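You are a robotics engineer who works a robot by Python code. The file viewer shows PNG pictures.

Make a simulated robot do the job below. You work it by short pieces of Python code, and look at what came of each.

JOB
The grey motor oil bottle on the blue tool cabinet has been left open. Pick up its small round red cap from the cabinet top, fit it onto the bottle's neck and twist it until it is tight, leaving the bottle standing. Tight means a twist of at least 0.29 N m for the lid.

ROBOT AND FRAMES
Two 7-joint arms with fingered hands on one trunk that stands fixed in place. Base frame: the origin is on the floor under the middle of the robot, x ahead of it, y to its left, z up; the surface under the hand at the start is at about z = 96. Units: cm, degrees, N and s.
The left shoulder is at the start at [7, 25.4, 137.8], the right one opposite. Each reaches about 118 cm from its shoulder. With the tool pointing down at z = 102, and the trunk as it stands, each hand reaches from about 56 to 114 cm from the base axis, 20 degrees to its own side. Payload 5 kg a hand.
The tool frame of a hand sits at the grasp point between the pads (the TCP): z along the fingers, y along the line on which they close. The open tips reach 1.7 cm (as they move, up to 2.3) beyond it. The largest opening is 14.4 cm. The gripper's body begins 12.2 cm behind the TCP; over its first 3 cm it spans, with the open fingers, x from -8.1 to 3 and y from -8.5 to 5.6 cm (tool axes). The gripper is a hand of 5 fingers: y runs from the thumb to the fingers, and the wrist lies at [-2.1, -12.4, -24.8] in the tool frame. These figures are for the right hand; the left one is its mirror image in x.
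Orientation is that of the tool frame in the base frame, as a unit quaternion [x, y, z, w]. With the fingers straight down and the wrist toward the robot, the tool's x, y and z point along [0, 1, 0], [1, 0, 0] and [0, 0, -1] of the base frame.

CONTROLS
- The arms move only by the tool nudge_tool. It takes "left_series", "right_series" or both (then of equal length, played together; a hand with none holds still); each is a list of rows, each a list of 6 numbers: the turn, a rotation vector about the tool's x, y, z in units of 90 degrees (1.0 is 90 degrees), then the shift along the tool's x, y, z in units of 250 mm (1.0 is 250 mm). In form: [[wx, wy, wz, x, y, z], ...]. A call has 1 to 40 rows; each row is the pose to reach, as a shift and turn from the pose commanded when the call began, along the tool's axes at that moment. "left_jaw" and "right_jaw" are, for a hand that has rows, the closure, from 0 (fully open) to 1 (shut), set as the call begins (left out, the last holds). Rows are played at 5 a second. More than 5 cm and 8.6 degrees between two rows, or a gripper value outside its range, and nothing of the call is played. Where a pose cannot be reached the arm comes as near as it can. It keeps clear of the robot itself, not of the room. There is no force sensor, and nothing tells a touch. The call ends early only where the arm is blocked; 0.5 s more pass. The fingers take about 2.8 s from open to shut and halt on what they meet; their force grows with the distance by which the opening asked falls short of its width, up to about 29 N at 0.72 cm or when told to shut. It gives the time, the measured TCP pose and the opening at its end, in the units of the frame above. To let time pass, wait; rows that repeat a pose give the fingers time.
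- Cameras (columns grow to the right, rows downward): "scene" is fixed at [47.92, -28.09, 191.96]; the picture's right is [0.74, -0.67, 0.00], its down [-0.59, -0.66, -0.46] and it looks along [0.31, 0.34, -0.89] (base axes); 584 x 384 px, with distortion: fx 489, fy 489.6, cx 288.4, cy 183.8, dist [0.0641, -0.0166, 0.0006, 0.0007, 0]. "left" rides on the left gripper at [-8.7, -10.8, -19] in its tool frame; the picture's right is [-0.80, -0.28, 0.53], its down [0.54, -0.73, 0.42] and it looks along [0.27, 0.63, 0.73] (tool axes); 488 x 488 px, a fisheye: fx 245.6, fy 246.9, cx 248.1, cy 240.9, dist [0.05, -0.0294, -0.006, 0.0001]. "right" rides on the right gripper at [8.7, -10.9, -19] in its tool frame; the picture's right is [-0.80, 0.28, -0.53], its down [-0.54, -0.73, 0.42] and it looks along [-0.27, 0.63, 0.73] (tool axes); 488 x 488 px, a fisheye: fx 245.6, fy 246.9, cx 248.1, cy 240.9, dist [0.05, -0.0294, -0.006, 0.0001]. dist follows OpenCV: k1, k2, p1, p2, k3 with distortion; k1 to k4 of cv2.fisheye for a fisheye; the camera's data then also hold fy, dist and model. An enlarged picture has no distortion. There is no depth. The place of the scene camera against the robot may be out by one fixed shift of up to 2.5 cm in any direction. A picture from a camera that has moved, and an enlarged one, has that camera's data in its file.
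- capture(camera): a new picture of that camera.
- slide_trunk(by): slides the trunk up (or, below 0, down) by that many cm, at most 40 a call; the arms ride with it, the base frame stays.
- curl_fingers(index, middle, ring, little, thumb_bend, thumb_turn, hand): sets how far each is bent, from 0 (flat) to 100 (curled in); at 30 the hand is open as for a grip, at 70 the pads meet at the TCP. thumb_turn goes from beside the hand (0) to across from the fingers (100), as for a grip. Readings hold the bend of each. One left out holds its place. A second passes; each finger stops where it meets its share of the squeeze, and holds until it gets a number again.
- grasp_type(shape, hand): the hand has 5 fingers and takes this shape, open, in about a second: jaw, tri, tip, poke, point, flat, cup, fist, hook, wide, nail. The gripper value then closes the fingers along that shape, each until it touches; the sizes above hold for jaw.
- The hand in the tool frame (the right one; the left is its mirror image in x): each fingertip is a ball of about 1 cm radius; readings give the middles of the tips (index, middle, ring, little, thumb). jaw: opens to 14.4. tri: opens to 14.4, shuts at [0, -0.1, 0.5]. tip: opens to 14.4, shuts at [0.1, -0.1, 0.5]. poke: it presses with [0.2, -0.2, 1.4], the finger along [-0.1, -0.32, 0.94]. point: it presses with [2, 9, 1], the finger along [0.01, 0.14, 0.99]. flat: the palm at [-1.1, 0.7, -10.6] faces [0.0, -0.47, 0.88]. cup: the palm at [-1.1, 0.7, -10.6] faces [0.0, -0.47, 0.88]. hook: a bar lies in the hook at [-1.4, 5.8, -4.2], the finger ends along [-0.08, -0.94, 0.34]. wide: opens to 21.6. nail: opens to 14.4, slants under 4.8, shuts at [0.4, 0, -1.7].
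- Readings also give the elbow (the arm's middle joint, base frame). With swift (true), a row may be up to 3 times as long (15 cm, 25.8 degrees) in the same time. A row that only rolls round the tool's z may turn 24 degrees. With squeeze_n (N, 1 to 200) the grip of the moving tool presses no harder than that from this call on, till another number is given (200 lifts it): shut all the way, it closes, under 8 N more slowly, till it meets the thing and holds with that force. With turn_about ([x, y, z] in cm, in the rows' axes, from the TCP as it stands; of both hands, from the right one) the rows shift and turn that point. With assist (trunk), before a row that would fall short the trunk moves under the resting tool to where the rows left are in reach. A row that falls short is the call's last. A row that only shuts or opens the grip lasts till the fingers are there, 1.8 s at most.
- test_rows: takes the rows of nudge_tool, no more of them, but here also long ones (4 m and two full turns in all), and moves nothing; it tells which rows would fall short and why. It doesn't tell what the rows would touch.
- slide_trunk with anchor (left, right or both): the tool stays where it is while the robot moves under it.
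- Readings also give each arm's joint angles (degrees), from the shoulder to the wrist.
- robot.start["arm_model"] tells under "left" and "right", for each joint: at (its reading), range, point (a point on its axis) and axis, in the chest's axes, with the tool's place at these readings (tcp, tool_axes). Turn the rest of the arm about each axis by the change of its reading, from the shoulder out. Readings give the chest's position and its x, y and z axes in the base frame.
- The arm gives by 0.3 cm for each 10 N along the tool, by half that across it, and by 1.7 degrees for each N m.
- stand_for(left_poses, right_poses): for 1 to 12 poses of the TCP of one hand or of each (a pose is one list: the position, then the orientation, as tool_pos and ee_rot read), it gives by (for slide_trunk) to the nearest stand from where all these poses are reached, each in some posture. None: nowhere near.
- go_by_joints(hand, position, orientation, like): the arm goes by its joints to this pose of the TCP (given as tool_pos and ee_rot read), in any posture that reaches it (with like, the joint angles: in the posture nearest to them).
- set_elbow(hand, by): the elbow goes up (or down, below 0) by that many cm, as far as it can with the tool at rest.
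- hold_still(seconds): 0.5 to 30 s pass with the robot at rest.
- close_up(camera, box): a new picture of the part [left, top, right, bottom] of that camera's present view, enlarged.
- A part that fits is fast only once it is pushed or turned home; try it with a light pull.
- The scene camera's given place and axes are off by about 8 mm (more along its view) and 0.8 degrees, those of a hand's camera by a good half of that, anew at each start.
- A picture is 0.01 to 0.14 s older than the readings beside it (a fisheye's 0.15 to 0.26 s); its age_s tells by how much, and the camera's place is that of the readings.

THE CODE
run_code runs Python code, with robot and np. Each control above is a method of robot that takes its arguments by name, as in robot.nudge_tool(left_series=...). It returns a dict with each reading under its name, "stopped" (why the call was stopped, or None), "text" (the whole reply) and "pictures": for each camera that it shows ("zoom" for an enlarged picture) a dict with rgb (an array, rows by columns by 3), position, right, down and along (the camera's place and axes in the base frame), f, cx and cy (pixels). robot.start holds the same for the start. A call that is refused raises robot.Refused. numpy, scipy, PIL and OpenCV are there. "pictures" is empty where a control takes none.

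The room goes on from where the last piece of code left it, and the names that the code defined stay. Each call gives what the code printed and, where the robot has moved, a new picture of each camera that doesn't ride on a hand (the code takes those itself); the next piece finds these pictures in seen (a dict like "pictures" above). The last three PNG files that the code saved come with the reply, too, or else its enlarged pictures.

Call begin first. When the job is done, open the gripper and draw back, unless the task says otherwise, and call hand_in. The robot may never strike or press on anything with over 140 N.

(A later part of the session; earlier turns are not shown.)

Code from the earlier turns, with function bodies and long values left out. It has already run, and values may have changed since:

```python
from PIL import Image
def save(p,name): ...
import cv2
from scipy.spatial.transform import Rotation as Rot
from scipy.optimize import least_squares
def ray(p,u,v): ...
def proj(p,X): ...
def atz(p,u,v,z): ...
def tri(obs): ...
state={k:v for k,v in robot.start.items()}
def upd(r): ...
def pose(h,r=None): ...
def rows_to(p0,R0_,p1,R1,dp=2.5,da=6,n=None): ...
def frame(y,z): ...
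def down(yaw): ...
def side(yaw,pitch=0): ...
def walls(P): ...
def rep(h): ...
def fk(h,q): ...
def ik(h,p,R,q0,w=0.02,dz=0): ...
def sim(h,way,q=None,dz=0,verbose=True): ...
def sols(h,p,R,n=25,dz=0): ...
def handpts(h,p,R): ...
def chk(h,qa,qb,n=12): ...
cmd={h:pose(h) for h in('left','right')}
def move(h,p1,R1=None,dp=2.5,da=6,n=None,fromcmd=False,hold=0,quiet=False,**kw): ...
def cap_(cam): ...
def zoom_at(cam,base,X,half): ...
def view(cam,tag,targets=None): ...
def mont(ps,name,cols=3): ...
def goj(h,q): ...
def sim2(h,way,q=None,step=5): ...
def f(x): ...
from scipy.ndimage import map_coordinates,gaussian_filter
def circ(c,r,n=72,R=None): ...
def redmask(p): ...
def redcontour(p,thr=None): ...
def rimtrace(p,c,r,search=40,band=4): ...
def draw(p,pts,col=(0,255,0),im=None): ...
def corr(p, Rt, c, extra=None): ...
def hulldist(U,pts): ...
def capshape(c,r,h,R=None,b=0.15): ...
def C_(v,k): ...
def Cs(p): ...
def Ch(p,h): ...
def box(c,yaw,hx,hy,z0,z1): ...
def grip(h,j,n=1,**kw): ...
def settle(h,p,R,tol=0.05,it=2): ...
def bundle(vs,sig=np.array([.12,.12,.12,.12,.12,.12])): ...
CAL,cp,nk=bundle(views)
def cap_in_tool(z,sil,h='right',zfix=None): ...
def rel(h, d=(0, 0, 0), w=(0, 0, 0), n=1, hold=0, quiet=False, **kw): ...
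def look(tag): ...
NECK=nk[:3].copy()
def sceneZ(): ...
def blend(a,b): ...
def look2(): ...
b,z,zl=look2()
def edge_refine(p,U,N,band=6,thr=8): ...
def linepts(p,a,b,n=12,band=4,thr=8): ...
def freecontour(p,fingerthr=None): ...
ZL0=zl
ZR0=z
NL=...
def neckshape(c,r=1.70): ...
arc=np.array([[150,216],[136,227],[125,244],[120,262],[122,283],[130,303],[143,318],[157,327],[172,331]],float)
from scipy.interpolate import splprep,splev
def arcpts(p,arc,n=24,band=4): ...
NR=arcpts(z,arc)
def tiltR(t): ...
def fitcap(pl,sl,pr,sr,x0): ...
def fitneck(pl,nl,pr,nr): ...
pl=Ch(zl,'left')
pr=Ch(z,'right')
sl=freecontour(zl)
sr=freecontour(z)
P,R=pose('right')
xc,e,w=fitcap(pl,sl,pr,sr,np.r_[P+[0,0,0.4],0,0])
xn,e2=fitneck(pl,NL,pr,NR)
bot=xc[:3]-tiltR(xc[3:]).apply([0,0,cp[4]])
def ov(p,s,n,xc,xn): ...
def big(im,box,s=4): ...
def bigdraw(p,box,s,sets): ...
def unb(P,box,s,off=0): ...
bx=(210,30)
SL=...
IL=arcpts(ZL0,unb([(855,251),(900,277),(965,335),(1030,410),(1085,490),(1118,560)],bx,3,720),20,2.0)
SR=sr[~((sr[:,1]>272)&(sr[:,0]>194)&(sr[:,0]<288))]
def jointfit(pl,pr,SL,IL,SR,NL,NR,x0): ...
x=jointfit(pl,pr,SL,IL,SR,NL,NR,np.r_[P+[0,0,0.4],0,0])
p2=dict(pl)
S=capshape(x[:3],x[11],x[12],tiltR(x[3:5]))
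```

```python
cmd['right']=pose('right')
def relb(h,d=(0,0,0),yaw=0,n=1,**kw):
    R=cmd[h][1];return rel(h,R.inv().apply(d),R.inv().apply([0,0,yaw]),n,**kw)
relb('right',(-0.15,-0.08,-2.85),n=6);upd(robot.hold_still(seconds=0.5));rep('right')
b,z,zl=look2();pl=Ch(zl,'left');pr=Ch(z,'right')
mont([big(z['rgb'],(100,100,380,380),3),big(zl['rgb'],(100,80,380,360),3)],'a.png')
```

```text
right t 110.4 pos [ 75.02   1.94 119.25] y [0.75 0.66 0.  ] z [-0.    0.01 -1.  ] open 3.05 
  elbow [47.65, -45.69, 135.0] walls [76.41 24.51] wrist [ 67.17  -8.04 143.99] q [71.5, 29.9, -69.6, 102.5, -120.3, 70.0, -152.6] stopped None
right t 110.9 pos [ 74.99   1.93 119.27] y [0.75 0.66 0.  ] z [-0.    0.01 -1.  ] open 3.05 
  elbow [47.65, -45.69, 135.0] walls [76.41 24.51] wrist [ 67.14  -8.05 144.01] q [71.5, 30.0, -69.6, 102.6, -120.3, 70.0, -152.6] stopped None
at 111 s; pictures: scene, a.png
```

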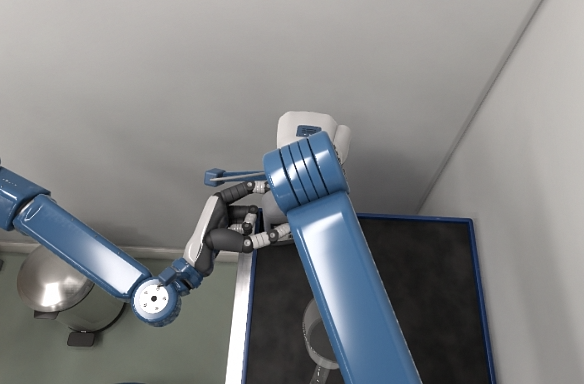

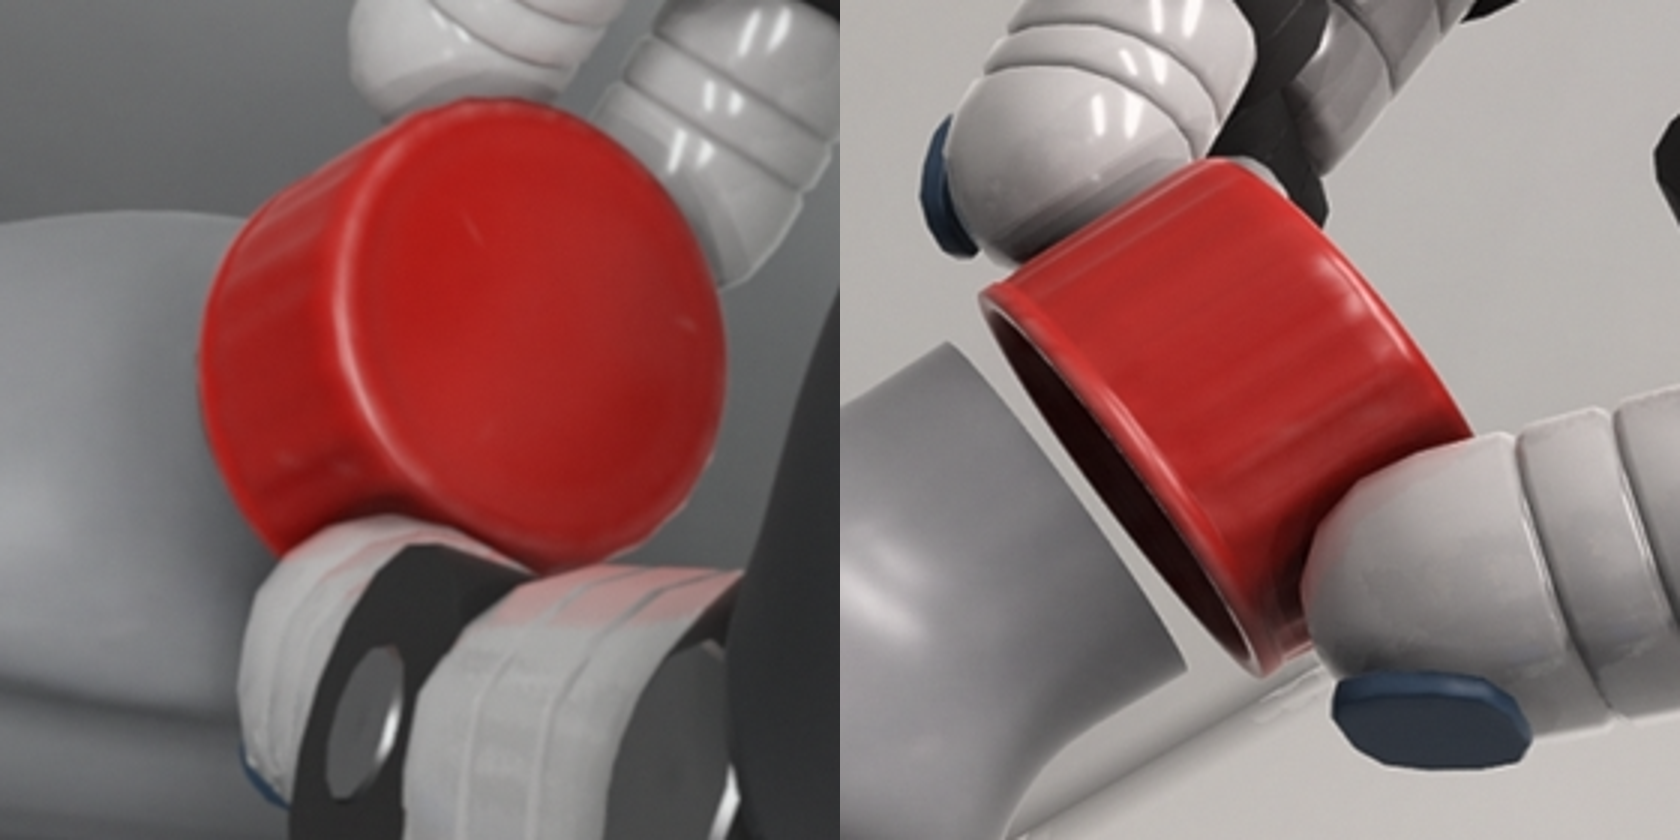

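```python
bx=(100,80)
SL=np.r_[arcpts(zl,unb([(980,300),(1000,350),(1040,420),(1100,505),(1160,585),(1215,645),(1255,675)],bx,3,840),24,2.5),
 arcpts(zl,unb([(1295,205),(1340,250),(1400,325),(1465,420)],bx,3,840),16,2.5),
 linepts(zl,*unb([(1020,266),(1190,162)],bx,3,840),10,2.5),linepts(zl,*unb([(1280,665),(1312,647)],bx,3,840),4,2.5)]
IL=arcpts(zl,unb([(1005,312),(1050,360),(1110,430),(1170,510),(1220,585),(1246,640)],bx,3,840),20,2.0)
NL=np.r_[linepts(zl,*unb([(947,342),(1190,660)],bx,3,840),16,4),linepts(zl,*unb([(947,342),(895,378)],bx,3,840),6),linepts(zl,*unb([(1186,667),(1130,700)],bx,3,840),6)]
sr=freecontour(z);SR=sr[~((sr[:,1]>266)&(sr[:,0]>191)&(sr[:,0]<286))]
NR=unb([(195.5,370),(196,390),(199,415)],(100,100),3)
P,R=pose('right');x=jointfit(pl,pr,SL,IL,SR,NL,NR,np.r_[P+[0,0,0.4],0,0]);print('cap in tool',R.inv().apply(x[:3]-P))
p2=dict(pl);p2['position']=pl['position']+x[8:11];S=capshape(x[:3],x[11],x[12],tiltR(x[3:5]))
mont([bigdraw(z,(140,160,260,280),6,[(proj(pr,S),(0,255,0)),(proj(pr,circ(x[5:8],1.7)),(0,255,255))]),bigdraw(zl,(100,100,340,340),3,[(proj(p2,S),(0,255,0)),(np.r_[SL,IL,NL],(255,255,0)),(proj(p2,circ(x[5:8],1.7)),(0,255,255))])],'a.png')
```

```text
cap top [ 74.96   2.16 119.65] tilt [-0.14  0.24] sd [0.33 0.35] neck [ 74.93   2.21 117.01] cam off [-0.17 -0.08 -0.33] dims [1.94 2.19 1.76] 
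 bottom-neck [ 0.02 -0.06  0.45] res [0.35, 0.35, 0.73, 0.25, 0.06]
cap in tool [ 0.19  0.13 -0.38]
at 111 s; pictures: a.png
```

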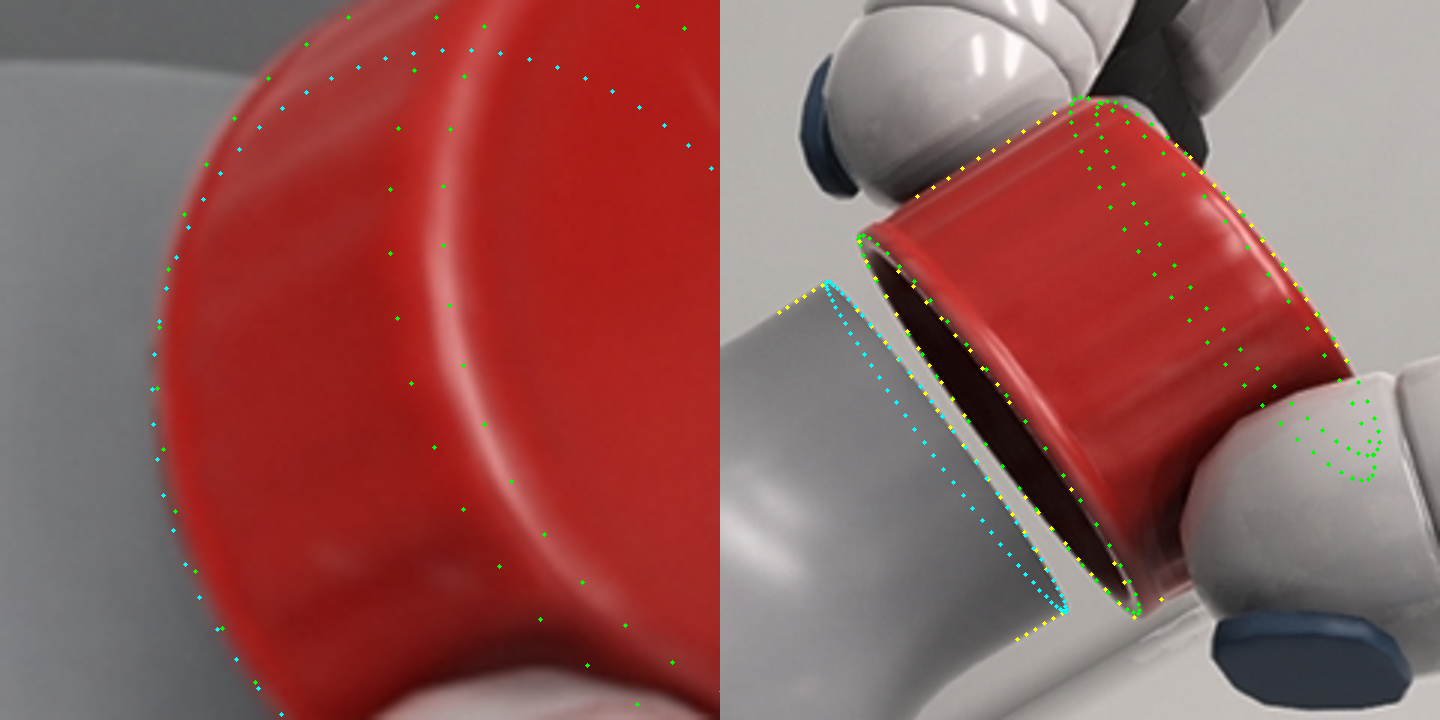

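```python
bl=cap_('left');u,v=proj(bl,NECK+[0,0,0.3])[0];LBOX=[float(u-48),float(v-48),float(u+48),float(v+48)]
ZL=robot.close_up(camera='left',box=LBOX)['pictures']['zoom'];plf=Ch(ZL,'left');plf['position']=plf['position']+x[8:11];N0=x[5:8].copy()
al=N0-plf['position'];al[2]=0;D0=np.linalg.norm(al);al/=D0;rt=np.cross(al,[0,0,1]);PX=60
gx,gz=np.meshgrid((np.arange(480)-240)/PX,(210-np.arange(400))/PX)
UV=proj(plf,(N0+gx.reshape(-1,1)*rt+gz.reshape(-1,1)*np.array([0,0,1.]))).reshape(400,480,2).astype(np.float32)
def upright():
    z=robot.close_up(camera='left',box=LBOX)['pictures']['zoom'];return cv2.remap(z['rgb'].astype(np.uint8),UV[...,0],UV[...,1],cv2.INTER_CUBIC)
def capmeas(im):
    a=im.astype(float);s=(a[...,0]-np.maximum(a[...,1],a[...,2]))/(a[...,0]+10);out=[]
    for c0 in(210,240,270):
        col=s[:,c0-5:c0+5].mean(1);k=np.where(col>0.25)[0];out.append(((210-k.min())/PX,(210-k.max())/PX))
    return np.array(out).T
def label(im,t):
    im=im.copy();cv2.putText(im,t,(5,20),cv2.FONT_HERSHEY_SIMPLEX,0.6,(0,0,0),2);cv2.line(im,(0,210),(30,210),(0,200,0),1);cv2.line(im,(450,210),(480,210),(0,200,0),1);return im
def status(t=''):
    im=upright();m=capmeas(im);print(t,'cmdz %.2f'%cmd['right'][0][2],'pos',pose('right')[0],'top',m[0],'bot',m[1],'tips',np.array(state['right_fingertips'])[[0,1,4]].ravel(),'L',pose('left')[0]);return label(im,t)
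ims=[status('0')]
relb('right',(-0.02,0.06,-0.25),quiet=True,hold=1);ims.append(status('1'))
for i in range(4):
    relb('right',(0,0,-0.25),quiet=True,hold=1);ims.append(status(str(i+2)))
mont(ims,'a.png')
```

```text
0 cmdz 119.41 pos [ 74.99   1.93 119.27] top [2.97 2.98 2.98] bot [0.3  0.3  0.32] tips [ 1.23  2.54  0.52 -1.3   2.41  0.46  0.01 -2.67  0.38] L [ 72.8    3.53 107.03]
1 cmdz 119.16 pos [ 74.99   2.11 119.12] top [2.82 2.83 2.82] bot [0.18 0.17 0.18] tips [ 1.23  2.54  0.52 -1.3   2.41  0.46  0.12 -2.79  0.39] L [ 72.8    3.54 107.03]
2 cmdz 118.91 pos [ 74.94   2.08 118.85] top [2.48 2.5  2.48] bot [0.12 0.13 0.12] tips [ 1.23  2.54  0.52 -1.3   2.41  0.46  0.12 -2.79  0.39] L [ 72.8    3.53 107.03]
3 cmdz 118.66 pos [ 75.06   1.95 118.54] top [2.3  2.32 2.3 ] bot [-0.07 -0.07 -0.07] tips [ 1.23  2.54  0.52 -1.3   2.41  0.46  0.12 -2.79  0.39] L [ 72.8    3.56 107.03]
4 cmdz 118.41 pos [ 75.     1.99 118.5 ] top [2.15 2.17 2.15] bot [-0.22 -0.22 -0.22] tips [ 1.23  2.54  0.52 -1.3   2.41  0.46 -0.03 -2.81  0.38] L [ 72.8    3.6  107.02]
5 cmdz 118.16 pos [ 75.     2.01 118.46] top [2.15 2.17 2.15] bot [-0.22 -0.22 -0.22] tips [ 1.2   2.38  0.48 -1.3   2.41  0.46 -0.03 -2.81  0.38] L [ 72.8    3.6  107.02]
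at 114 s; pictures: scene, a.png
```

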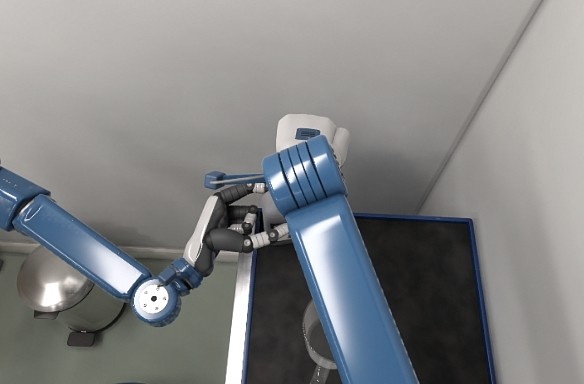

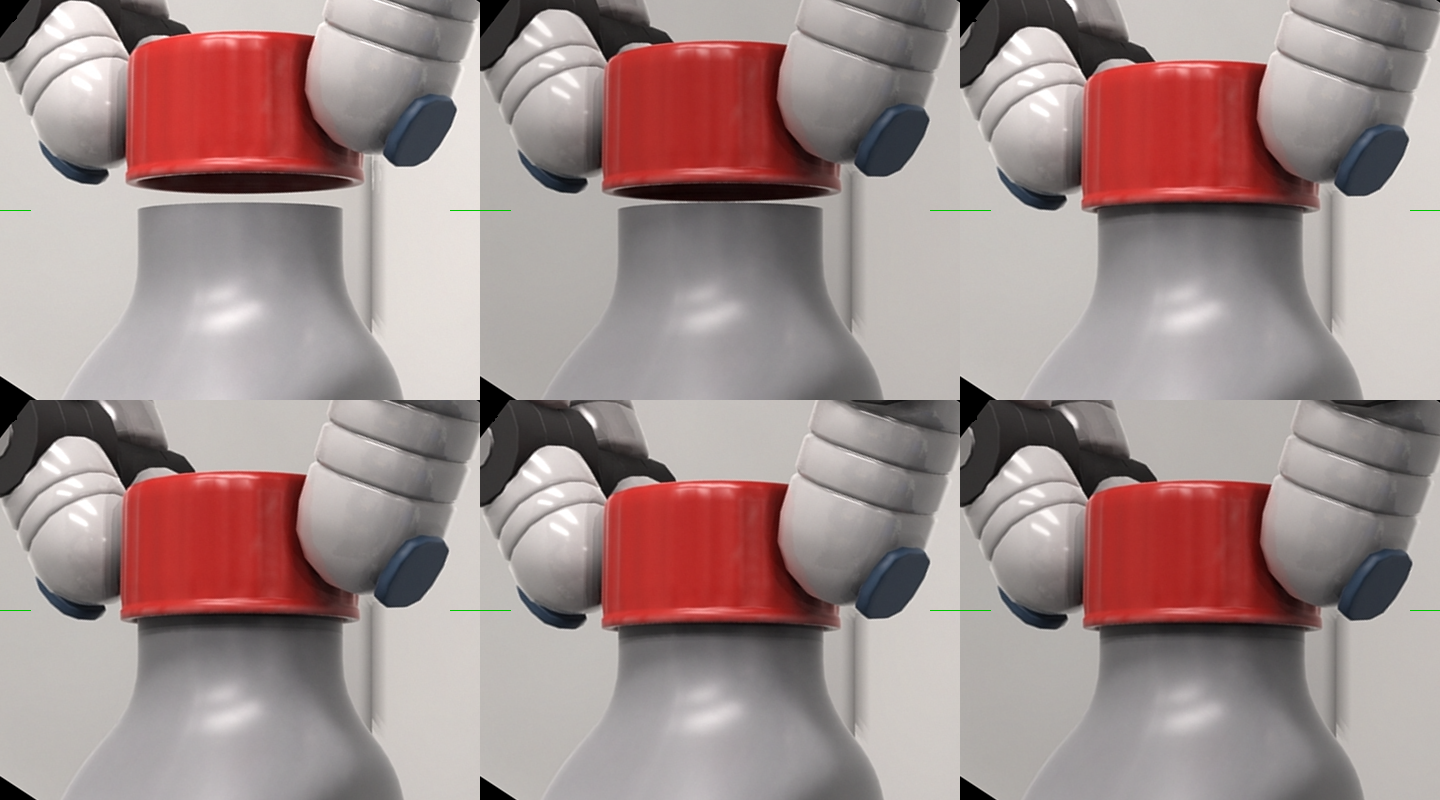

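```python
def yawof(h='right'):
    y=pose(h)[1].apply([0,1,0]);return np.degrees(np.arctan2(y[1],y[0]))
ims=[];rims=[]
def topview():
    return robot.close_up(camera='right',box=[195,245,285,335])['pictures']['zoom']
rims.append(topview())
for i in range(4):
    r=relb('right',(0,0,-0.02),yaw=-19,n=5,quiet=True,hold=1);ims.append(status('yaw %.1f'%yawof()))
    if r['stopped']: break
rep('right');rims.append(topview())
mont(ims,'a.png',2);mont(rims,'b.png')
```

```text
yaw 22.8 cmdz 118.14 pos [ 74.97   2.06 118.57] top [2.17 2.17 0.85] bot [-0.25 -0.23 -0.25] tips [ 1.2   2.38  0.48 -1.3   2.41  0.46 -0.17 -2.83  0.47] L [ 72.81   3.59 107.03]
yaw 3.9 cmdz 118.12 pos [ 74.96   2.05 118.54] top [ 0.82  0.23 -0.17] bot [-0.25 -0.23 -0.23] tips [ 1.2   2.38  0.48 -1.3   2.41  0.46 -0.09 -2.85  0.48] L [ 72.8    3.61 107.01]
yaw -15.0 cmdz 118.10 pos [ 74.95   2.19 118.35] top [-0.23 -0.18  0.42] bot [-0.25 -0.25 -0.27] tips [ 1.2   2.38  0.48 -1.3   2.41  0.46 -0.09 -2.85  0.48] L [ 72.89   3.55 106.97]
yaw -33.9 cmdz 118.08 pos [ 74.94   2.16 118.32] top [0.63 2.08 2.07] bot [-0.3 -0.3 -0.3] tips [ 1.2   2.38  0.48 -1.3   2.41  0.46  0.08 -2.78  0.46] L [ 72.89   3.56 106.97]
right t 119.7 pos [ 74.94   2.16 118.32] y [ 0.83 -0.56  0.  ] z [ 0. -0. -1.] open 3.11 
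  elbow [52.7, -34.66, 139.96] walls [65.04 28.74] wrist [ 63.39   7.41 143.06] q [80.1, 15.7, -83.1, 97.6, -134.7, 109.1, -73.0] stopped None
at 120 s; pictures: scene, a.png, b.png
```

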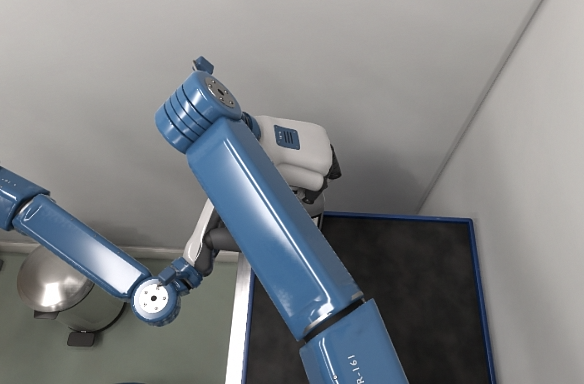

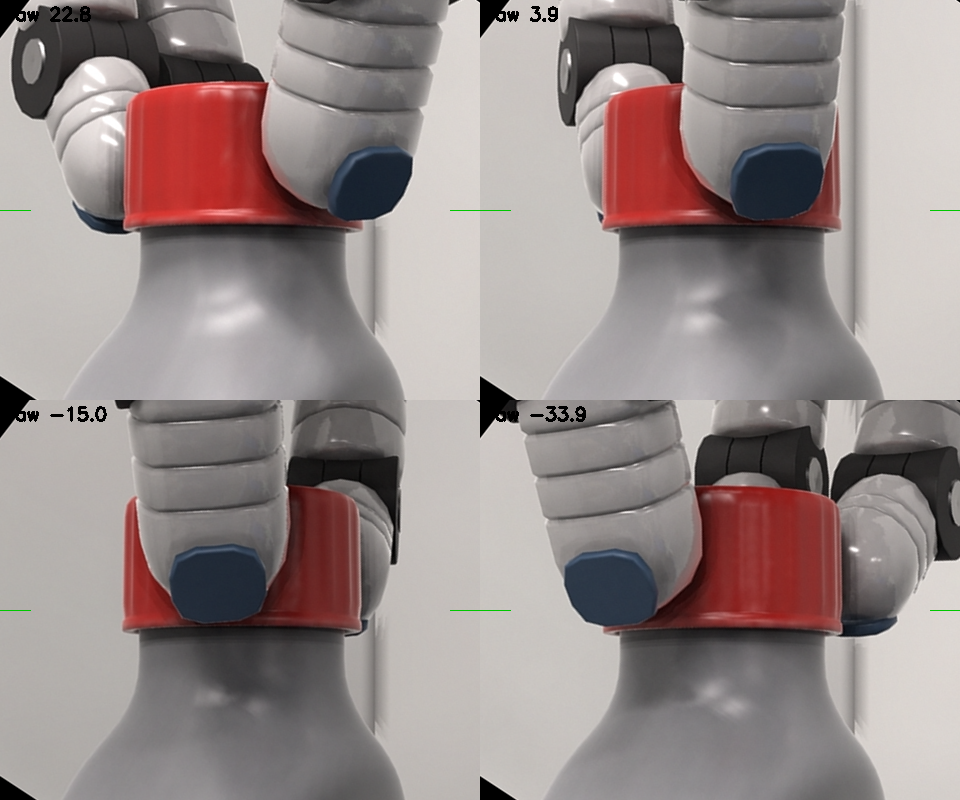

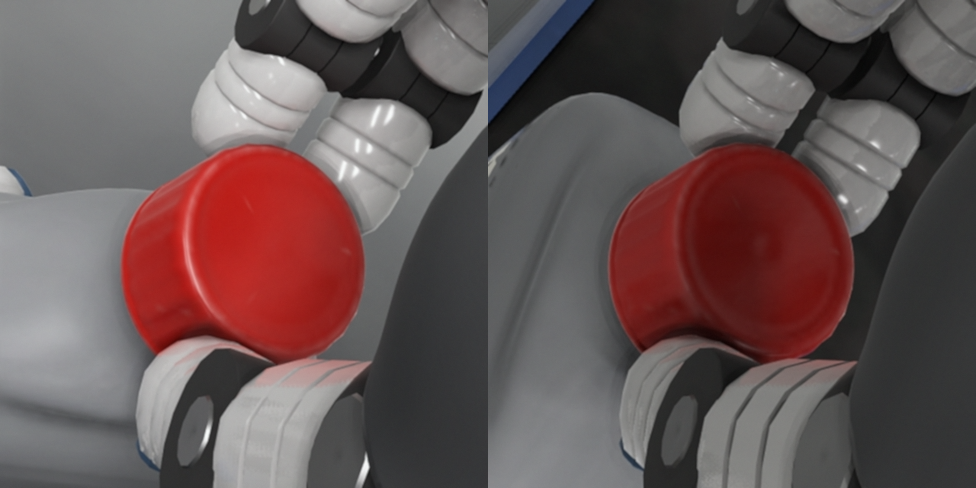

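```python
relb('right',(0,0,0.2),quiet=True)
grip('right',0.58,2)
ims=[status('open')]
relb('right',yaw=76,n=12,quiet=True,hold=1);ims.append(status('back %.1f'%yawof()));rep('right')
tv=topview();TV=[tv]
def enh(p):
    g=p['rgb'].astype(float)[...,1];h=gaussian_filter(g,1)-gaussian_filter(g,6);return np.repeat(np.clip(128+h*14,0,255)[...,None],3,2)
mont(ims,'a.png',2);mont([tv,enh(tv),enh(rims[0])],'b.png')
```

```text
right jaw 0.58 open 6.1 [[1.21, 3.93, 0.5], [-1.34, 3.99, 0.5], [-3.52, -0.99, -7.8], [-5.09, -1.18, -8.82], [-0.05, -4.18, 0.36]] [53.0, 53.0, 95.0, 96.0, 53.0, 100.0] None
open cmdz 118.28 pos [ 74.94   1.94 118.26] top [2.07 2.08 2.1 ] bot [-0.3 -0.3 -0.3] tips [ 1.21  3.93  0.5  -1.34  3.99  0.5  -0.05 -4.18  0.36] L [ 72.89   3.55 106.98]
back 41.9 cmdz 118.28 pos [ 74.79   1.94 118.09] top [2.1  2.12 2.1 ] bot [-0.27 -0.27 -0.28] tips [ 1.21  3.93  0.5  -1.34  3.99  0.5  -0.05 -4.18  0.36] L [ 72.87   3.54 106.96]
right t 126.4 pos [ 74.79   1.94 118.09] y [0.74 0.67 0.  ] z [ 0.  0. -1.] open 6.1 
  elbow [48.33, -47.09, 144.35] walls [76.92 23.04] wrist [ 66.97  -7.91 142.89] q [86.0, 32.2, -89.5, 102.6, -114.0, 57.2, -145.4] stopped None
at 126 s; pictures: scene, a.png, b.png
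```

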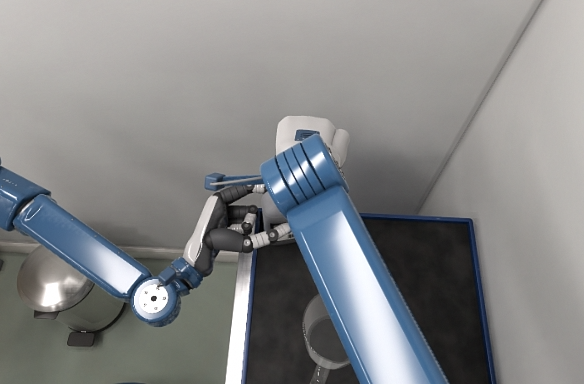

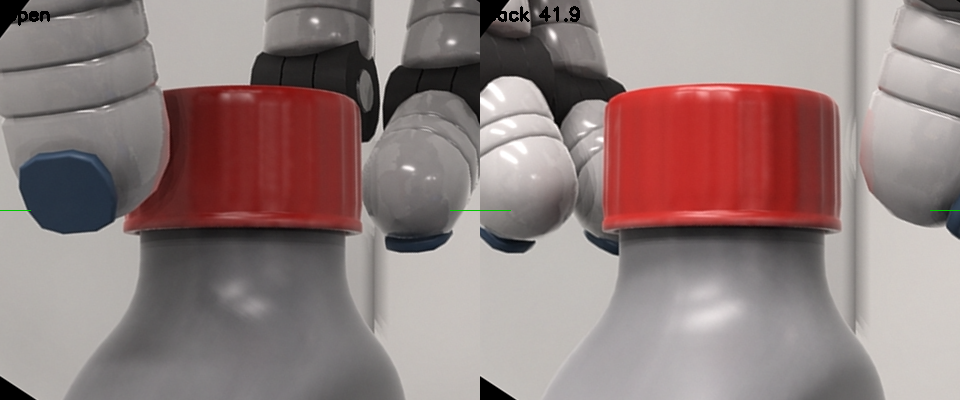

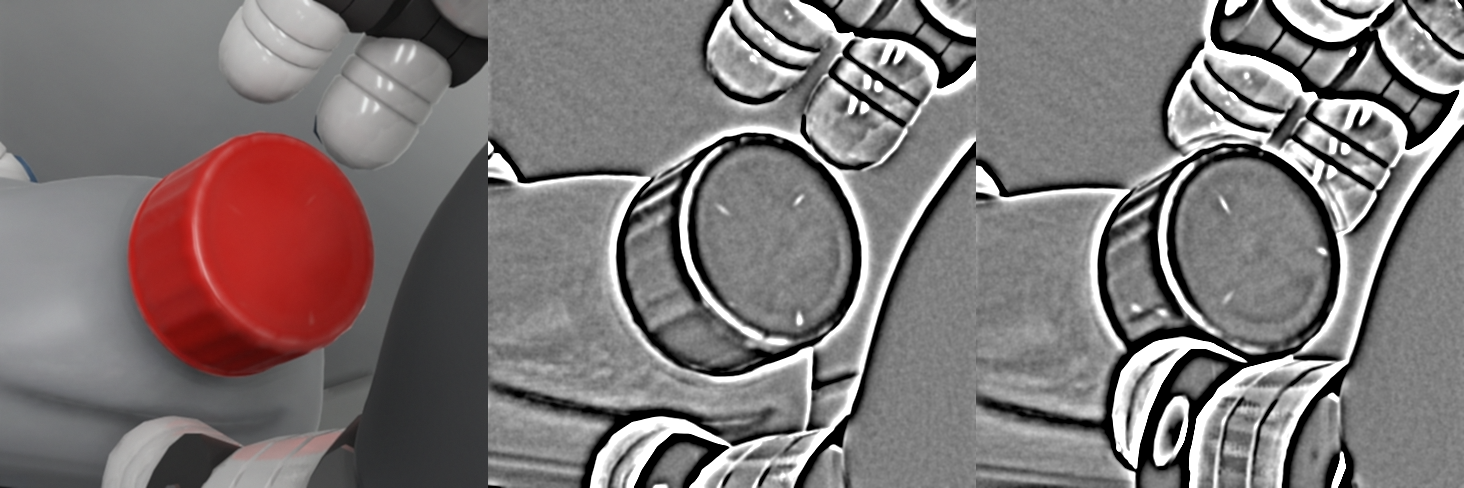

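```python
def capfit_r(z,Rt,P):
    p=corr(z,Rt,CAL['right']);s=redcontour(z)[::3];x=P+[0,0,0.35];w=np.ones(len(s))
    f=lambda x:hulldist(proj(p,capshape(x,1.95,2.2)),s)
    for th in(8,4,2,1.5,1.5):
        x=least_squares(lambda x:f(x)*w,x,loss='soft_l1').x;w=(f(x)>-th)*1.
    return p,x
gg=(np.arange(160)-79.5)/40;GX,GY=np.meshgrid(gg,-gg);MASK=np.hypot(GX,GY)<1.6
def toprect(z,Rt,P):
    p,x=capfit_r(z,Rt,P);uv=proj(p,x+np.stack([GX.ravel(),GY.ravel(),0*GX.ravel()],1)).reshape(160,160,2).astype(np.float32)
    g=cv2.remap(z['rgb'][...,1].astype(np.float32),uv[...,0],uv[...,1],cv2.INTER_LINEAR);m=(np.hypot(GX,GY)<1.66)*1.
    h=(gaussian_filter(g*m,1.0)/(gaussian_filter(m,1.0)+1e-6)-gaussian_filter(g*m,4)/(gaussian_filter(m,4)+1e-6))*MASK
    return np.clip(h,0,None).astype(np.float32),x,Rt.inv().apply(x-P)
REF,_,ct0=toprect(rims[0],down(41.7),np.array([75,2.01,118.46]));print(ct0)
def capangle(h):
    best=[]
    for a in np.arange(0,360,1.):
        Rr=cv2.warpAffine(REF,cv2.getRotationMatrix2D((79.5,79.5),-a,1),(160,160));best.append(cv2.matchTemplate(np.pad(h,3),Rr,cv2.TM_CCOEFF_NORMED).max())
    best=np.array(best);return int(best.argmax()),round(float(best.max()),2)
def meas():
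    z=topview();P,R=pose('right');h,x,ct=toprect(z,R,P);a=capangle(h);print('  cap angle',a,'hand yaw %.1f'%yawof(),'cap in tool',ct);return z,h,a,ct
def vis(h): return np.repeat(np.clip(h*40,0,255)[...,None],3,2)
z,h,a,ct=meas();HS=[vis(REF),vis(h)]
def recentre(ct):
    d=ct-np.array([ct0[0],ct0[1],ct0[2]]);d=np.clip(d,-0.4,0.4);rel('right',d,quiet=True,hold=1);print('  recentre',d)
recentre(ct)
grip('right',1,5,squeeze_n=18)
z,h,a,ct=meas();ims=[status('grip')]
for i in range(2):
    r=relb('right',(0,0,-0.06),yaw=-38,n=9,quiet=True,hold=1);ims.append(status('yaw %.1f'%yawof()));z,h,a,ct=meas();HS.append(vis(h))
    if r['stopped']: break
rep('right');mont(ims,'a.png');mont(HS,'b.png',6)
```

```text
[ 0.17  0.22 -0.53]
  cap angle (77, 0.72) hand yaw 41.9 cap in tool [ 0.27  0.37 -0.78]
  recentre [ 0.1   0.15 -0.26]
right jaw 1 open 3.12 [[1.19, 2.4, 0.51], [-1.22, 2.51, 0.54], [-3.44, -0.9, -9.13], [-5.13, -0.95, -9.91], [-0.03, -2.87, 0.38]] [62.0, 62.0, 100.0, 100.0, 60.0, 100.0] None
  cap angle (77, 0.72) hand yaw 42.0 cap in tool [-0.04  0.21 -0.69]
grip cmdz 118.54 pos [ 74.81   2.16 118.3 ] top [2.1  2.12 2.1 ] bot [-0.28 -0.27 -0.28] tips [ 1.19  2.4   0.51 -1.22  2.51  0.54 -0.03 -2.87  0.38] L [ 72.87   3.54 106.96]
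Traceback (most recent call last):
  File "code50", line 30, in <module>
    r=relb('right',(0,0,-0.06),yaw=-38,n=9,quiet=True,hold=1);ims.append(status('yaw %.1f'%yawof()));z,h,a,ct=meas();HS.append(vis(h))
                                                                         ~~~~~~^^^^^^^^^^^^^^^^^^^^
  File "code47", line 17, in status
    im=upright();m=capmeas(im);print(t,'cmdz %.2f'%cmd['right'][0][2],'pos',pose('right')[0],'top',m[0],'bot',m[1],'tips',np.array(state['right_fingertips'])[[0,1,4]].ravel(),'L',pose('left')[0]);return label(im,t)
                   ~~~~~~~^^^^
  File "code47", line 12, in capmeas
    col=s[:,c0-5:c0+5].mean(1);k=np.where(col>0.25)[0];out.append(((210-k.min())/PX,(210-k.max())/PX))
                                                                        ~~~~~^^
ValueError: zero-size array to reduction operation minimum which has no identity
at 132 s; pictures: scene, 228_zoom.png, 229_zoom.png, 231_zoom.png
```

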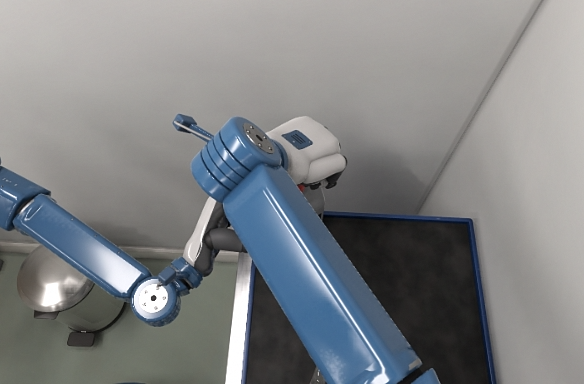

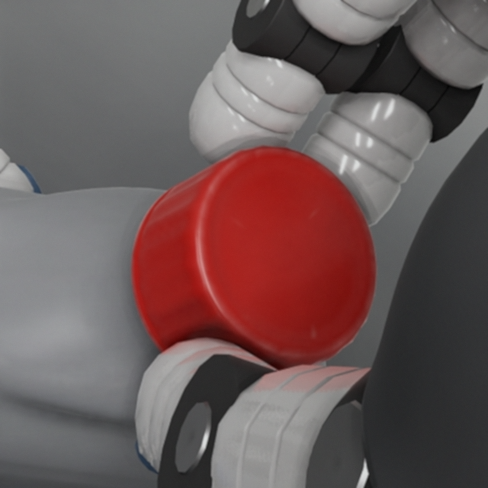

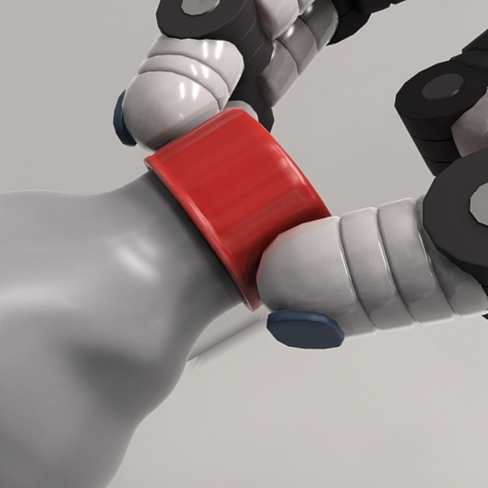

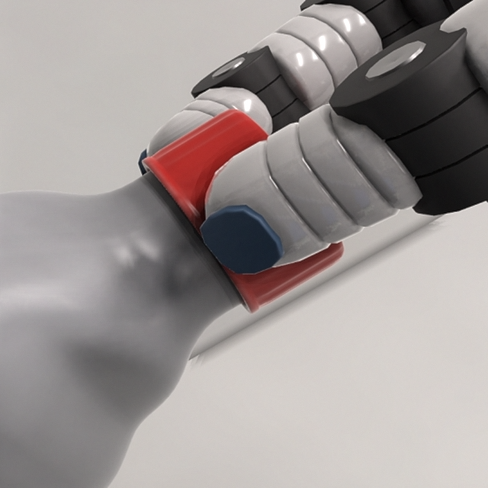

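```python
def capmeas(im):
    a=im.astype(float);s=(a[...,0]-np.maximum(a[...,1],a[...,2]))/(a[...,0]+10);out=[]
    for c0 in(160,240,320):
        col=s[:,c0-5:c0+5].mean(1);k=np.where(col>0.25)[0];out.append(((210-k.min())/PX,(210-k.max())/PX) if len(k) else (np.nan,np.nan))
    return np.array(out).T
ims=[status('yaw %.1f'%yawof())];z,h,a,ct=meas();HS.append(vis(h))
r=relb('right',(0,0,-0.06),yaw=-38,n=9,quiet=True,hold=1);ims.append(status('yaw %.1f'%yawof()));z,h,a,ct=meas();HS.append(vis(h))
def back():
    grip('right',0.58,2)
    relb('right',yaw=42-yawof(),n=12,quiet=True,hold=1)
    e=state['right_elbow'][2]
    if e>140: upd(robot.set_elbow(hand='right',by=float(135-e)))
    upd(robot.hold_still(seconds=0.5))
    ims.append(status('back %.1f'%yawof()));rep('right');z,h,a,ct=meas();HS.append(vis(h));return ct
ct=back()
mont(ims,'a.png');mont(HS,'b.png',6)
```

```text
yaw 4.0 cmdz 118.48 pos [ 75.01   2.29 118.32] top [ 1.97 -0.27  0.03] bot [-0.33 -0.3  -0.32] tips [ 1.22  2.33  0.48 -1.28  2.41  0.58 -0.03 -2.87  0.38] L [ 72.87   3.54 106.96]
  cap angle (115, 0.53) hand yaw 4.0 cap in tool [-0.24  0.09 -0.59]
yaw -34.2 cmdz 118.42 pos [ 74.99   2.33 118.29] top [ nan 2.02 1.95] bot [  nan -0.37 -0.4 ] tips [ 1.22  2.33  0.48 -1.28  2.45  0.61 -0.12 -2.82  0.45] L [ 72.88   3.75 106.99]
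  cap angle (69, 0.43) hand yaw -34.2 cap in tool [-0.25  0.14 -0.54]
right jaw 0.58 open 6.08 [[1.19, 4.0, 0.61], [-1.24, 4.12, 0.59], [-3.57, -1.05, -7.81], [-5.17, -1.1, -8.8], [-0.01, -4.17, 0.38]] [53.0, 53.0, 95.0, 96.0, 53.0, 100.0] None
back 41.9 cmdz 118.42 pos [ 74.94   2.24 118.17] top [1.93 2.03 1.93] bot [-0.38 -0.35 -0.37] tips [ 1.19  4.    0.61 -1.3   4.02  0.62  0.   -4.13  0.39] L [ 72.76   3.7  107.04]
right t 142.8 pos [ 74.94   2.24 118.17] y [ 0.74  0.67 -0.  ] z [-0. -0. -1.] open 6.08 
  elbow [47.26, -45.91, 135.73] walls [76.84 24.63] wrist [ 67.19  -7.59 143.  ] q [72.2, 30.0, -71.6, 102.4, -120.3, 68.7, -152.2] stopped None
  cap angle (153, 0.73) hand yaw 41.9 cap in tool [-0.01 -0.08 -0.77]
at 143 s; pictures: scene, a.png, b.png
```

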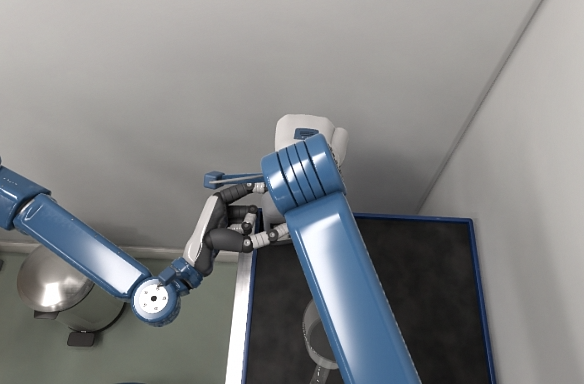

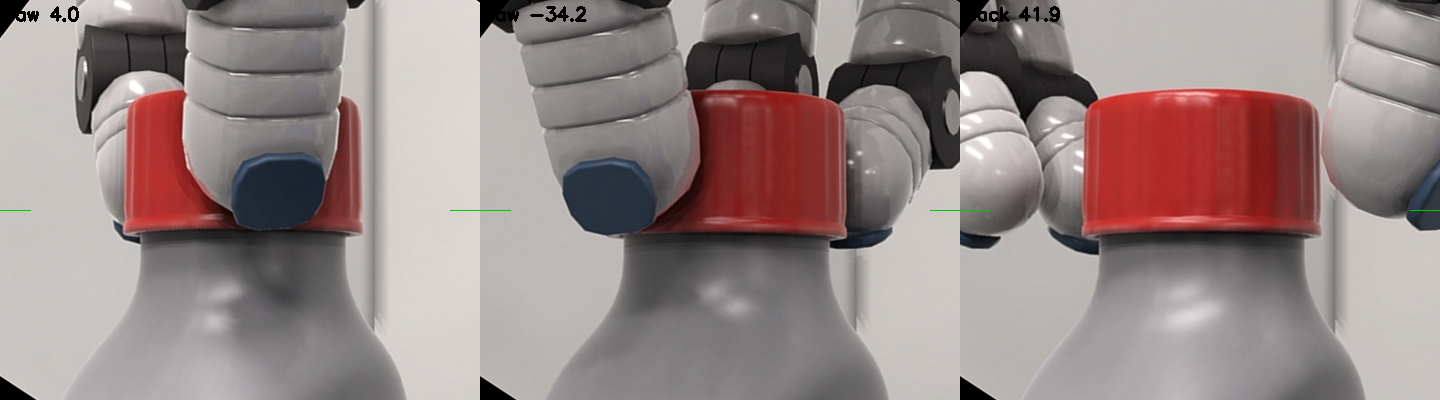

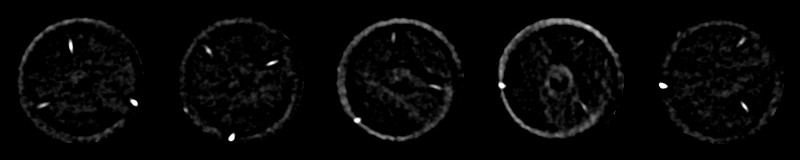

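```python
RAD=np.round(np.hypot(GX,GY)*40).astype(int)
def dering(h):
    h=h.copy()
    for r in range(66): m=RAD==r;h[m]-=np.percentile(h[m],70) if m.any() else 0
    return np.clip(h,0,None)
REFd=dering(REF)
def capangle(h):
    h=dering(h);A=np.arange(ANG-10,ANG+90,1.);best=np.array([cv2.matchTemplate(np.pad(h,3),cv2.warpAffine(REFd,cv2.getRotationMatrix2D((79.5,79.5),-a,1),(160,160)),cv2.TM_CCOEFF_NORMED).max() for a in A])
    return int(A[best.argmax()]),round(float(best.max()),2)
ANG=153;ct0=np.array([0.0,0.15,-0.58])
def stroke(ct,sq=18,steps=(38,38),dz=0.04):
    global ims,HS
    d=np.clip((ct-ct0)*0.7,-0.3,0.3);rel('right',d,quiet=True,hold=1);print('  recentre',d)
    grip('right',1,5,squeeze_n=sq);z,h,a,ct=meas();ims=[status('grip')];HS=[vis(h)];a0=a[0];y0=yawof()
    for s in steps:
        r=relb('right',(0,0,-dz*s/38),yaw=-s,n=max(2,int(s/4)),quiet=True,hold=1);ims.append(status('yaw %.1f'%yawof()));z,h,a,ct=meas();HS.append(vis(h))
        slip=(y0-yawof())-(a[0]-a0);print('  slip',round(slip,1))
        if r['stopped'] or slip>8: return False
    return True
ok=stroke(ct)
if ok: ct=back();ANG=capangle(HS[-1][...,0].astype(np.float32)/40)[0];print('ANG',ANG)
mont(ims,'a.png',2);mont(HS,'b.png',6)
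```

```text
recentre [-0.01 -0.16 -0.13]
right jaw 1 open 2.98 [[1.17, 2.39, 0.57], [-1.24, 2.53, 0.62], [-3.61, -0.86, -9.17], [-5.26, -0.84, -9.89], [-0.02, -2.78, 0.38]] [62.0, 61.0, 100.0, 100.0, 61.0, 100.0] None
  cap angle (153, 0.81) hand yaw 42.1 cap in tool [-0.09  0.24 -0.44]
grip cmdz 118.55 pos [ 74.74   2.08 118.39] top [1.92 2.02 0.35] bot [-0.38 -0.37 -0.38] tips [ 1.17  2.39  0.57 -1.24  2.53  0.62 -0.02 -2.78  0.38] L [ 72.74   3.69 107.06]
yaw 4.3 cmdz 118.51 pos [ 74.81   2.01 118.23] top [ 1.88  0.12 -0.15] bot [-0.42 -0.4  -0.42] tips [ 1.22  2.39  0.53 -1.24  2.53  0.62 -0.02 -2.78  0.38] L [ 72.73   3.68 107.06]
  cap angle (190, 0.67) hand yaw 4.3 cap in tool [-0.06  0.24 -0.54]
  slip 0.8
yaw -33.8 cmdz 118.47 pos [ 74.81   2.05 118.19] top [-0.33  1.9   1.85] bot [-0.48 -0.48 -0.5 ] tips [ 1.22  2.39  0.53 -1.24  2.53  0.62 -0.02 -2.78  0.38] L [ 72.7    3.73 107.08]
  cap angle (228, 0.39) hand yaw -33.8 cap in tool [ 0.11  0.11 -0.55]
  slip 0.9
right jaw 0.58 open 6.05 [[1.23, 3.98, 0.5], [-1.18, 4.04, 0.58], [-3.47, -1.01, -7.87], [-5.13, -1.2, -8.65], [0.03, -4.16, 0.44]] [53.0, 53.0, 95.0, 96.0, 53.0, 100.0] None
back 41.7 cmdz 118.47 pos [ 74.91   2.06 118.19] top [1.82 1.9  1.82] bot [-0.5  -0.47 -0.48] tips [ 1.23  3.98  0.5  -1.18  4.04  0.58  0.03 -4.16  0.44] L [ 72.86   3.63 107.08]
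right t 158.6 pos [ 74.91   2.06 118.19] y [ 0.75  0.67 -0.  ] z [-0.  0. -1.] open 6.05 
  elbow [47.44, -45.85, 135.04] walls [76.67 24.55] wrist [ 67.1   -7.78 143.  ] q [71.7, 30.2, -71.2, 102.7, -120.6, 68.9, -152.1] stopped None
  cap angle (228, 0.84) hand yaw 41.7 cap in tool [ 0.    0.14 -0.55]
ANG 228
at 159 s; pictures: scene, a.png, b.png
```

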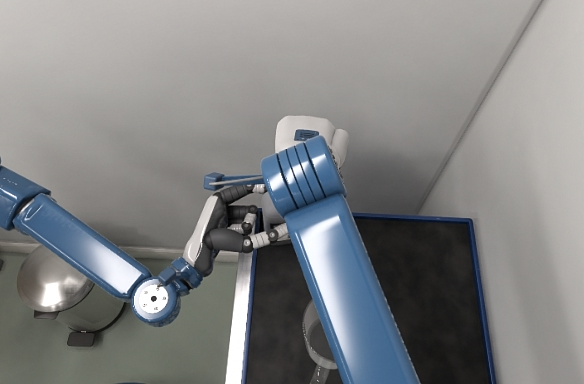

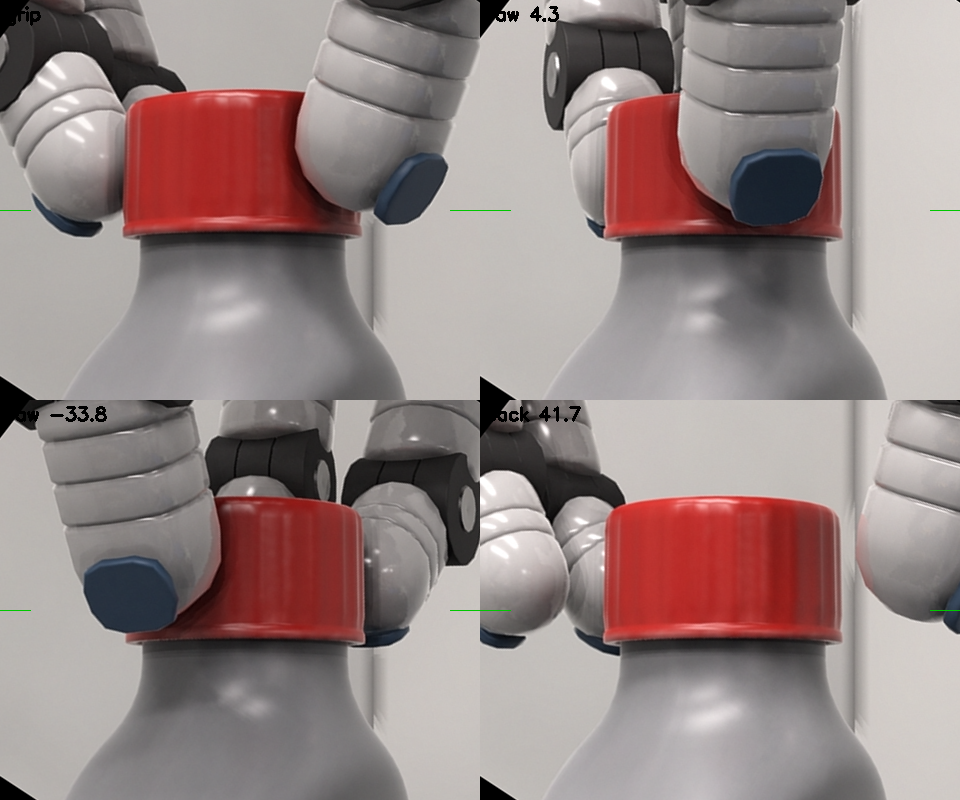

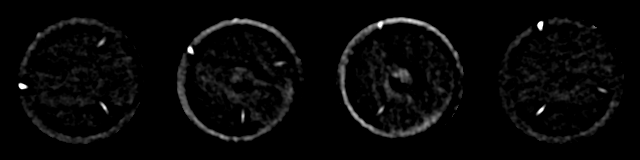

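```python
def bodyview(): return robot.close_up(camera='left',box=[170,210,380,420])['pictures']['zoom']
B0=bodyview()
ok=stroke(ct,steps=(15,15,15,15,16),dz=0.05)
B1=bodyview();rep('right');rep('left');print(state['left_fingertips'])
if ok: ct=back();ANG=capangle(HS[-1][...,0].astype(np.float32)/40)[0];print('ANG',ANG)
mont(ims,'a.png',4);mont(HS,'b.png',8);mont([B1,blend(B0,B1)],'c.png')
```

```text
recentre [ 0.   -0.01  0.02]
right jaw 1 open 3.23 [[1.34, 2.51, 0.55], [-1.32, 2.62, 0.49], [-3.55, -0.73, -9.17], [-5.2, -0.85, -10.04], [0.13, -2.69, 0.4]] [62.0, 61.0, 100.0, 100.0, 61.0, 100.0] None
  cap angle (228, 0.82) hand yaw 41.8 cap in tool [-0.01  0.31 -0.33]
grip cmdz 118.45 pos [ 74.76   2.04 118.31] top [1.82 1.9  0.25] bot [-0.5  -0.48 -0.48] tips [ 1.34  2.51  0.55 -1.32  2.62  0.49  0.13 -2.69  0.4 ] L [ 72.86   3.64 107.09]
yaw 26.8 cmdz 118.43 pos [ 74.79   2.19 118.21] top [ 1.83  1.88 -0.15] bot [-0.52 -0.5  -0.5 ] tips [ 1.34  2.51  0.55 -1.32  2.62  0.49 -0.04 -2.75  0.46] L [ 72.87   3.63 107.09]
  cap angle (241, 0.79) hand yaw 26.8 cap in tool [-0.09  0.14 -0.39]
  slip 2.0
yaw 12.0 cmdz 118.41 pos [ 74.84   2.23 118.22] top [ 1.77  0.47 -0.4 ] bot [-0.53 -0.52 -0.52] tips [ 1.16  2.42  0.56 -1.15  2.61  0.51 -0.3  -2.77  0.41] L [ 72.88   3.62 107.1 ]
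  cap angle (250, 0.72) hand yaw 12.0 cap in tool [-0.33  0.18 -0.48]
  slip 7.8
yaw -2.6 cmdz 118.39 pos [ 74.75   2.21 118.28] top [ 1.77 -0.27 -0.17] bot [-0.53 -0.52 -0.53] tips [ 1.16  2.42  0.56 -1.15  2.61  0.51 -0.38 -2.64  0.39] L [ 72.9    3.64 107.1 ]
  cap angle (259, 0.66) hand yaw -2.6 cap in tool [-0.24  0.33 -0.4 ]
  slip 13.4
right t 165.8 pos [ 74.75   2.21 118.28] y [ 1.   -0.04  0.  ] z [ 0.  0. -1.] open 3.17 
  elbow [49.52, -40.23, 134.18] walls [71.22 27.05] wrist [ 62.16   0.57 143.02] q [71.4, 22.5, -72.8, 105.2, -141.5, 95.1, -105.3] stopped None
left t 165.8 pos [ 72.9    3.64 107.1 ] y [0.52 0.85 0.01] z [ 0.85 -0.52  0.  ] open 4.89 
  elbow [31.88, 46.21, 113.49] walls [ 22.57 100.66] wrist [ 45.28   5.92 104.81] q [35.8, 30.9, -82.7, 106.1, 127.9, 81.5, 7.6] stopped None
[[-1.31, 3.35, 0.51], [1.28, 3.28, 0.51], [3.44, -0.64, -9.33], [5.32, -0.79, -10.0], [0.01, -3.9, 0.38]]
at 166 s; pictures: scene, a.png, b.png, c.png
```

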